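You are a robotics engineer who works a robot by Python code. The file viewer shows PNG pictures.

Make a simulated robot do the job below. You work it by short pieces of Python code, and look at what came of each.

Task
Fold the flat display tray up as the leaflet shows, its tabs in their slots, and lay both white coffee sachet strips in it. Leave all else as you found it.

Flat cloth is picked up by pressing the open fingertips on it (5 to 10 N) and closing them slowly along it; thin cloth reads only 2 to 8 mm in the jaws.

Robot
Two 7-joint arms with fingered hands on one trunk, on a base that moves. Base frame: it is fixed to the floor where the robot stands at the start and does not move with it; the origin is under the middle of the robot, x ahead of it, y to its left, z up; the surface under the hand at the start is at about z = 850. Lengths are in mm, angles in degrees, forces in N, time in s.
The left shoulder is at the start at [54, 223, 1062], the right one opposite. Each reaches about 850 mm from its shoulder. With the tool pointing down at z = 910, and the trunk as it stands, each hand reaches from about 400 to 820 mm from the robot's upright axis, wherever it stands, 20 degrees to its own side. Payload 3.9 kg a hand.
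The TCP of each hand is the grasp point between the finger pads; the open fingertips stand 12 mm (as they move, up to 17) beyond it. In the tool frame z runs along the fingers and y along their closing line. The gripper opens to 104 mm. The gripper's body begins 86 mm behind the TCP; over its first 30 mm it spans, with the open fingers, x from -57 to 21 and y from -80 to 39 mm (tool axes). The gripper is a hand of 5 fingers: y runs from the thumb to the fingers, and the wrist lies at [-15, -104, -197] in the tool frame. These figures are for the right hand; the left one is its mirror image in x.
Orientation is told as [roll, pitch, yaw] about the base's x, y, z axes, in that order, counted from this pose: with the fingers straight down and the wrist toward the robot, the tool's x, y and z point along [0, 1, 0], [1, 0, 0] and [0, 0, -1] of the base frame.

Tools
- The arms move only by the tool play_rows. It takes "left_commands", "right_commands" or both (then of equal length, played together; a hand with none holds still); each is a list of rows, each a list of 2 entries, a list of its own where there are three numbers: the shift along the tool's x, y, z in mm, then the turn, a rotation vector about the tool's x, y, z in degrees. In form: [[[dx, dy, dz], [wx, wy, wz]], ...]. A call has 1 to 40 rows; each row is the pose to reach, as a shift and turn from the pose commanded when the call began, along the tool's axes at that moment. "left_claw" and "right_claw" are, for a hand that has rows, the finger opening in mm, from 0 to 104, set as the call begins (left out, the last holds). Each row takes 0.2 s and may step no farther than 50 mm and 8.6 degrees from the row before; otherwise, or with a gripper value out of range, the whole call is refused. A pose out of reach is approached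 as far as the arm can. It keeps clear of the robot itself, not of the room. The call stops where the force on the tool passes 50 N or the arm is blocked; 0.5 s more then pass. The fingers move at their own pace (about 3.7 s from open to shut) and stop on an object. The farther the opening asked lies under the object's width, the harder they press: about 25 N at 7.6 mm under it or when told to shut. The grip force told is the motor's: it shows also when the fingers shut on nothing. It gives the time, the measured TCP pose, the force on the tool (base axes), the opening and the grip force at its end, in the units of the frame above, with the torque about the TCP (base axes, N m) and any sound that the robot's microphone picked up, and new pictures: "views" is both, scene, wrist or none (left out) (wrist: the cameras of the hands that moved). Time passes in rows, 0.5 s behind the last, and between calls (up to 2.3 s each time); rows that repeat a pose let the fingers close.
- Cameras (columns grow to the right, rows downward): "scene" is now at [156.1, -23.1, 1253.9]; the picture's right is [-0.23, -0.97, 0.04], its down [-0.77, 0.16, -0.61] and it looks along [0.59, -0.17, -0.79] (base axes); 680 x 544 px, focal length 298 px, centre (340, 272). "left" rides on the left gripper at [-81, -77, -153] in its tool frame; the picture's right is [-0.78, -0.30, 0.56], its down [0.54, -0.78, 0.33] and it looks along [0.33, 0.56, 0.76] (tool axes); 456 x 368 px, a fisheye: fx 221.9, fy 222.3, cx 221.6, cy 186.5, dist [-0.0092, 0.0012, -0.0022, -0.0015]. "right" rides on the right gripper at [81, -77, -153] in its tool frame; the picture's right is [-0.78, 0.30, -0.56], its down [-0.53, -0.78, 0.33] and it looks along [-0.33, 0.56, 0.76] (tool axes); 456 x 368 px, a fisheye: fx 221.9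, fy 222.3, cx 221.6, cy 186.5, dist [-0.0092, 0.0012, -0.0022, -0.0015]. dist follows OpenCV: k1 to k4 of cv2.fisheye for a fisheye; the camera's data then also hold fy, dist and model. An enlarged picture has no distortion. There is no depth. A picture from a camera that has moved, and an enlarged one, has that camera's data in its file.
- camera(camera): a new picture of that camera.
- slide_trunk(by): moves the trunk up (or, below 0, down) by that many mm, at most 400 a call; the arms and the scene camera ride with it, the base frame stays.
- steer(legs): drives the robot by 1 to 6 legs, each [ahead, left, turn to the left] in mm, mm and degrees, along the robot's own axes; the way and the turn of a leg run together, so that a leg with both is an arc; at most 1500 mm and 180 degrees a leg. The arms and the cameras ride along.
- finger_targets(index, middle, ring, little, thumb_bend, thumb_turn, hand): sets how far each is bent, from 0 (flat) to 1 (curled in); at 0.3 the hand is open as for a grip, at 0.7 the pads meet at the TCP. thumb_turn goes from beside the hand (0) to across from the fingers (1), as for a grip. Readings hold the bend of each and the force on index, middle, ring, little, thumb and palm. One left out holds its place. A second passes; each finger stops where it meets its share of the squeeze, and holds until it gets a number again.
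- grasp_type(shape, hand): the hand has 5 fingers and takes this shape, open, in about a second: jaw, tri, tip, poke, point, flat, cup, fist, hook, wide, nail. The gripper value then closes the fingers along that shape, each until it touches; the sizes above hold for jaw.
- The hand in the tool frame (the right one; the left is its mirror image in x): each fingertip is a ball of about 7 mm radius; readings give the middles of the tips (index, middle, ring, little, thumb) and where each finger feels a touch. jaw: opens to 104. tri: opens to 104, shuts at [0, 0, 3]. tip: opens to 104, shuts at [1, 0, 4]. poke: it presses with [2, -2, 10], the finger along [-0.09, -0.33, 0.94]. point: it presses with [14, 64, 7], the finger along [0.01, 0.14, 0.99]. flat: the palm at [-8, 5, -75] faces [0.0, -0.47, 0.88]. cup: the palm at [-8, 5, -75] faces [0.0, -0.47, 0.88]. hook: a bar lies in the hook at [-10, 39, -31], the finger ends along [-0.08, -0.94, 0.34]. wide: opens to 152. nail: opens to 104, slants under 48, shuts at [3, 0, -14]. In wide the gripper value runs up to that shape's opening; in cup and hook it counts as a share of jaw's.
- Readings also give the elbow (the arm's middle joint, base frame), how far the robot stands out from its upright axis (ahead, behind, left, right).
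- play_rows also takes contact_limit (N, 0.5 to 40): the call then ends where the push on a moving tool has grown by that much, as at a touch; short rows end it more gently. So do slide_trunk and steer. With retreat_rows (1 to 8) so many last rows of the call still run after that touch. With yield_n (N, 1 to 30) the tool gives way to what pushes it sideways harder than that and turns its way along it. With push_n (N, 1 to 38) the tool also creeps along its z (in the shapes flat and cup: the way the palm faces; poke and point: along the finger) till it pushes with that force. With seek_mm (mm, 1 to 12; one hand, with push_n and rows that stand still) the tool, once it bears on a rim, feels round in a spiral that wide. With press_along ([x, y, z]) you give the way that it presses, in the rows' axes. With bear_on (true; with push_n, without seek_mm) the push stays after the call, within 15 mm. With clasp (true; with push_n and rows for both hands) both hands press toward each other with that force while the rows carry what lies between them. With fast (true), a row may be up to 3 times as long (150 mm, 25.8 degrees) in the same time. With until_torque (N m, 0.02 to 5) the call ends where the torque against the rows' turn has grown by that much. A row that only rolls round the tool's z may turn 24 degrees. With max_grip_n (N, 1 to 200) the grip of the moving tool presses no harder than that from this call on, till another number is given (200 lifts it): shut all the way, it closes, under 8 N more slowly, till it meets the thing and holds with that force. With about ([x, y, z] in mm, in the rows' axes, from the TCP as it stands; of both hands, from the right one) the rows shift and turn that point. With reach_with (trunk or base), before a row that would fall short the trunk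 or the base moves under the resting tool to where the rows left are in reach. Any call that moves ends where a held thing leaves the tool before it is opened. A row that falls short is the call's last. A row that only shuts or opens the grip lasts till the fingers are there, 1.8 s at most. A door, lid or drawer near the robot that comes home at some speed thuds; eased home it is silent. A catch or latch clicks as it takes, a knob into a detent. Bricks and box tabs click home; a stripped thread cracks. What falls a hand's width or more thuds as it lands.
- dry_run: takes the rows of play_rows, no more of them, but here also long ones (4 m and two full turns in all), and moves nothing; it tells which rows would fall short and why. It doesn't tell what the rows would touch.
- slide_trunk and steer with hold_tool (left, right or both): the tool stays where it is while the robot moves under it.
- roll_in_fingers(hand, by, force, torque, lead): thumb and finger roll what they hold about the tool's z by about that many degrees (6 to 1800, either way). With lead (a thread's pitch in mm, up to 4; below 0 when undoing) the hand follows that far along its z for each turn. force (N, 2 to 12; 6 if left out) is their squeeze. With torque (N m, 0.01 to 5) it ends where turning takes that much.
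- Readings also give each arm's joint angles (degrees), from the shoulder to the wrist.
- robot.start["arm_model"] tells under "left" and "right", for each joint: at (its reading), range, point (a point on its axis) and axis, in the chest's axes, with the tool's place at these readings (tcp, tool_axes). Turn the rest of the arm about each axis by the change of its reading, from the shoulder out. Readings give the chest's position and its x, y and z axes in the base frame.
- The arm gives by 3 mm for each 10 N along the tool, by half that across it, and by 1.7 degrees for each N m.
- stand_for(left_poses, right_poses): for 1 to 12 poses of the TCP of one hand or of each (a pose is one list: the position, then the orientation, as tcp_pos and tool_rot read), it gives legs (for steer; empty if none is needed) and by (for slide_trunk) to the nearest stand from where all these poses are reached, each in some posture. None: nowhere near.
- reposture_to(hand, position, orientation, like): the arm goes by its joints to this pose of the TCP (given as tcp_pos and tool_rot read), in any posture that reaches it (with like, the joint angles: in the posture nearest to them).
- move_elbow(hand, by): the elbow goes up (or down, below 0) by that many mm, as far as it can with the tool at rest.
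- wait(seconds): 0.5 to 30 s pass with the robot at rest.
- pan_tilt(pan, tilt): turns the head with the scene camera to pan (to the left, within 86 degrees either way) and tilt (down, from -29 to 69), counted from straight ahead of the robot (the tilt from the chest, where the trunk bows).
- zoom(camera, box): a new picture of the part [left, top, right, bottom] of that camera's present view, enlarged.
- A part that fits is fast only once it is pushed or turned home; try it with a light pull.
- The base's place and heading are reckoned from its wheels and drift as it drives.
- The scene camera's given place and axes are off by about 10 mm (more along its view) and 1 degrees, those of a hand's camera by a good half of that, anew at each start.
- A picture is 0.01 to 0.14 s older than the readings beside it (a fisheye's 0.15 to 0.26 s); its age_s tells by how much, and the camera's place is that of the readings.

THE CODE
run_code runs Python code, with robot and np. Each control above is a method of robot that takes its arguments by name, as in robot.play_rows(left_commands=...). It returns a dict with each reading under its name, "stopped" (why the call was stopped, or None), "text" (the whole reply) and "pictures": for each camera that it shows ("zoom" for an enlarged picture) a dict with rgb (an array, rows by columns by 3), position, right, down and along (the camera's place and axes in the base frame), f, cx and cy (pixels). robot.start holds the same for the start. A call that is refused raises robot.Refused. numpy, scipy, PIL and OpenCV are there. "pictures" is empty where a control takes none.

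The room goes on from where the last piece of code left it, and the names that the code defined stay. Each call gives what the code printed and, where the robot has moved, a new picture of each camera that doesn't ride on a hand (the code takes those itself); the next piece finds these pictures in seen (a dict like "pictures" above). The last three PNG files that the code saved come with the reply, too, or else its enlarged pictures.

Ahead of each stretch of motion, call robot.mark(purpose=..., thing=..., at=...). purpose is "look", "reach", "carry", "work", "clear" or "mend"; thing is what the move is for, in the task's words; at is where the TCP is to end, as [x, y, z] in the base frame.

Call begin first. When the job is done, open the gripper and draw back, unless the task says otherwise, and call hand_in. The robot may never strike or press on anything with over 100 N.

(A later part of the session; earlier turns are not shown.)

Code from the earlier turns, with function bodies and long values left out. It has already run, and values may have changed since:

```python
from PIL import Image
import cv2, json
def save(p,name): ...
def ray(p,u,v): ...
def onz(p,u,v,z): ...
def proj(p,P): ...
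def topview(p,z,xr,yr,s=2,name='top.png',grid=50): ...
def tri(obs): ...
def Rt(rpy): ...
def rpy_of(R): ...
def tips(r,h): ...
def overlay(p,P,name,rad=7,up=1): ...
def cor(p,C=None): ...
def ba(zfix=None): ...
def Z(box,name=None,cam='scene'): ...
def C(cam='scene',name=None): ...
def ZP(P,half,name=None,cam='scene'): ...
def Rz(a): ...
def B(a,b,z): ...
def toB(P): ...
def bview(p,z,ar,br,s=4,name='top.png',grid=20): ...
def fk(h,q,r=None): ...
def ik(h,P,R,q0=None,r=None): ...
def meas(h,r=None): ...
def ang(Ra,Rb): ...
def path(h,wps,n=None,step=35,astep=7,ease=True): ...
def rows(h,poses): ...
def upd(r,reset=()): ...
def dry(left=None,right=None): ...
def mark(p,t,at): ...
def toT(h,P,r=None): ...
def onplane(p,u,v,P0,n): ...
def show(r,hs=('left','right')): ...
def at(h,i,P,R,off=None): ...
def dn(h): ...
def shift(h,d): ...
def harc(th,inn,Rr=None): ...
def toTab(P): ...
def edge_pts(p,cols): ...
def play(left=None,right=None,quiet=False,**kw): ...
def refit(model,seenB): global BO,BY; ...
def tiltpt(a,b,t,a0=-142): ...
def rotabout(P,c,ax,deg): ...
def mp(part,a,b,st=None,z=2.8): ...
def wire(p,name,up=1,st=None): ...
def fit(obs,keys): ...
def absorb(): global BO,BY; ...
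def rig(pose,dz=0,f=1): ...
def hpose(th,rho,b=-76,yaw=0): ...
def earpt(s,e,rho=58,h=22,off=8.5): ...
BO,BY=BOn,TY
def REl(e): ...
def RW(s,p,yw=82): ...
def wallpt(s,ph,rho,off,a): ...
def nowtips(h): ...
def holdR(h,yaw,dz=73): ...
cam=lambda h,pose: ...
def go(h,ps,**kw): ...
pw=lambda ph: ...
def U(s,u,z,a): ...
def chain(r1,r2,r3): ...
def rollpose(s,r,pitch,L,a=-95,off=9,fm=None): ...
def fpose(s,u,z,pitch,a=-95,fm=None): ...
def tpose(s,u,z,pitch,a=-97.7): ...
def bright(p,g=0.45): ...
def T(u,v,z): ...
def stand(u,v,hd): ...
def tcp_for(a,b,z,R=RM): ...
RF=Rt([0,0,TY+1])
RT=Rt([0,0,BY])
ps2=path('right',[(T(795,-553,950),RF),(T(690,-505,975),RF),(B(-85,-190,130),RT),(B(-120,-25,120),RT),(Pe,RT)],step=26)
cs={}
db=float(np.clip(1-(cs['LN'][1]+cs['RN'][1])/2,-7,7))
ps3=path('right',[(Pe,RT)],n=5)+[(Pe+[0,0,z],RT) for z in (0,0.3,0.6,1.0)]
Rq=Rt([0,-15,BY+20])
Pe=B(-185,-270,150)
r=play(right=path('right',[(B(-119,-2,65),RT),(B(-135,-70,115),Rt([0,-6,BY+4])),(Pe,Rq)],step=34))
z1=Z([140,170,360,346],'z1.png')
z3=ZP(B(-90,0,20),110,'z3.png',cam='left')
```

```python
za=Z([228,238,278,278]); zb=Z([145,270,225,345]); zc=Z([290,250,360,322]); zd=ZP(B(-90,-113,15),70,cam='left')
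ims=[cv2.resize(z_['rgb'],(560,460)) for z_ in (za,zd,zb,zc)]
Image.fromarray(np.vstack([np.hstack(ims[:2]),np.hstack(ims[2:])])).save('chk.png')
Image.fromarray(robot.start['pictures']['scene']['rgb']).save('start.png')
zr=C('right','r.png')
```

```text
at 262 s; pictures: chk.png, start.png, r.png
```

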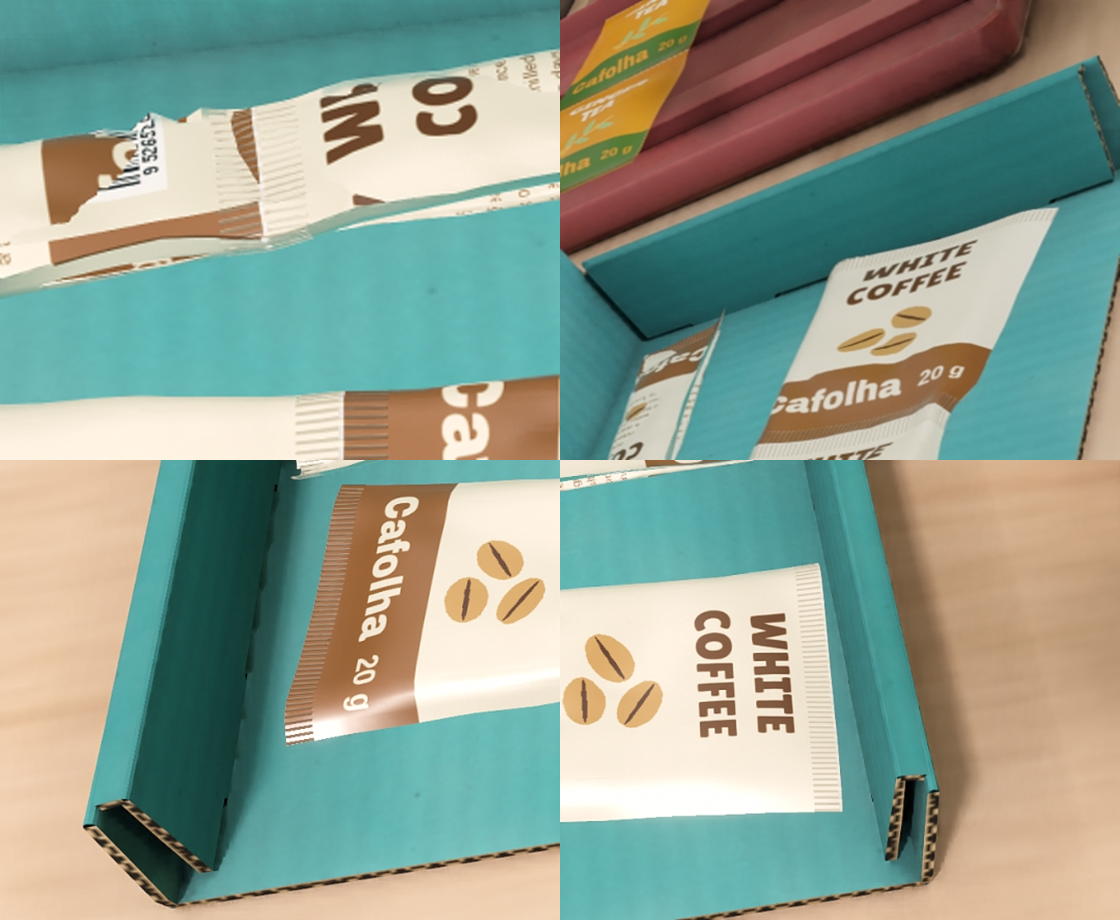

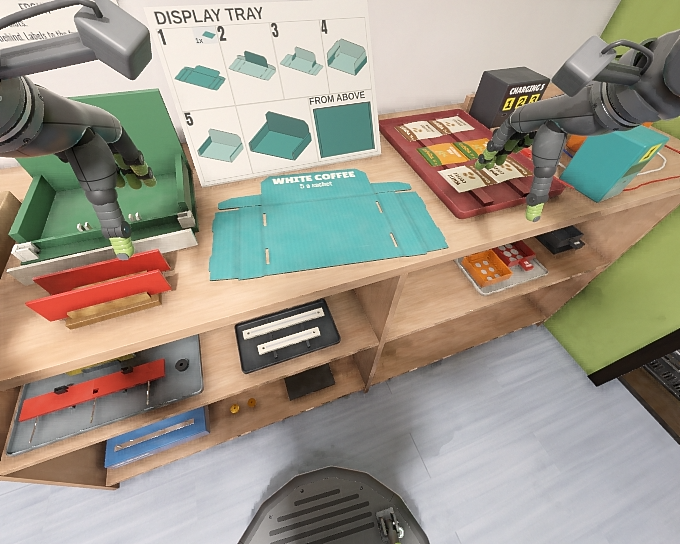

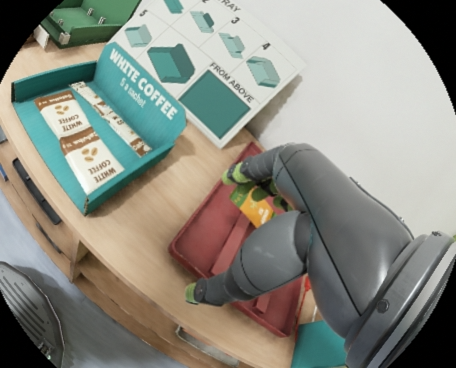

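Request:
hand_in()

```text
Handed in.
```

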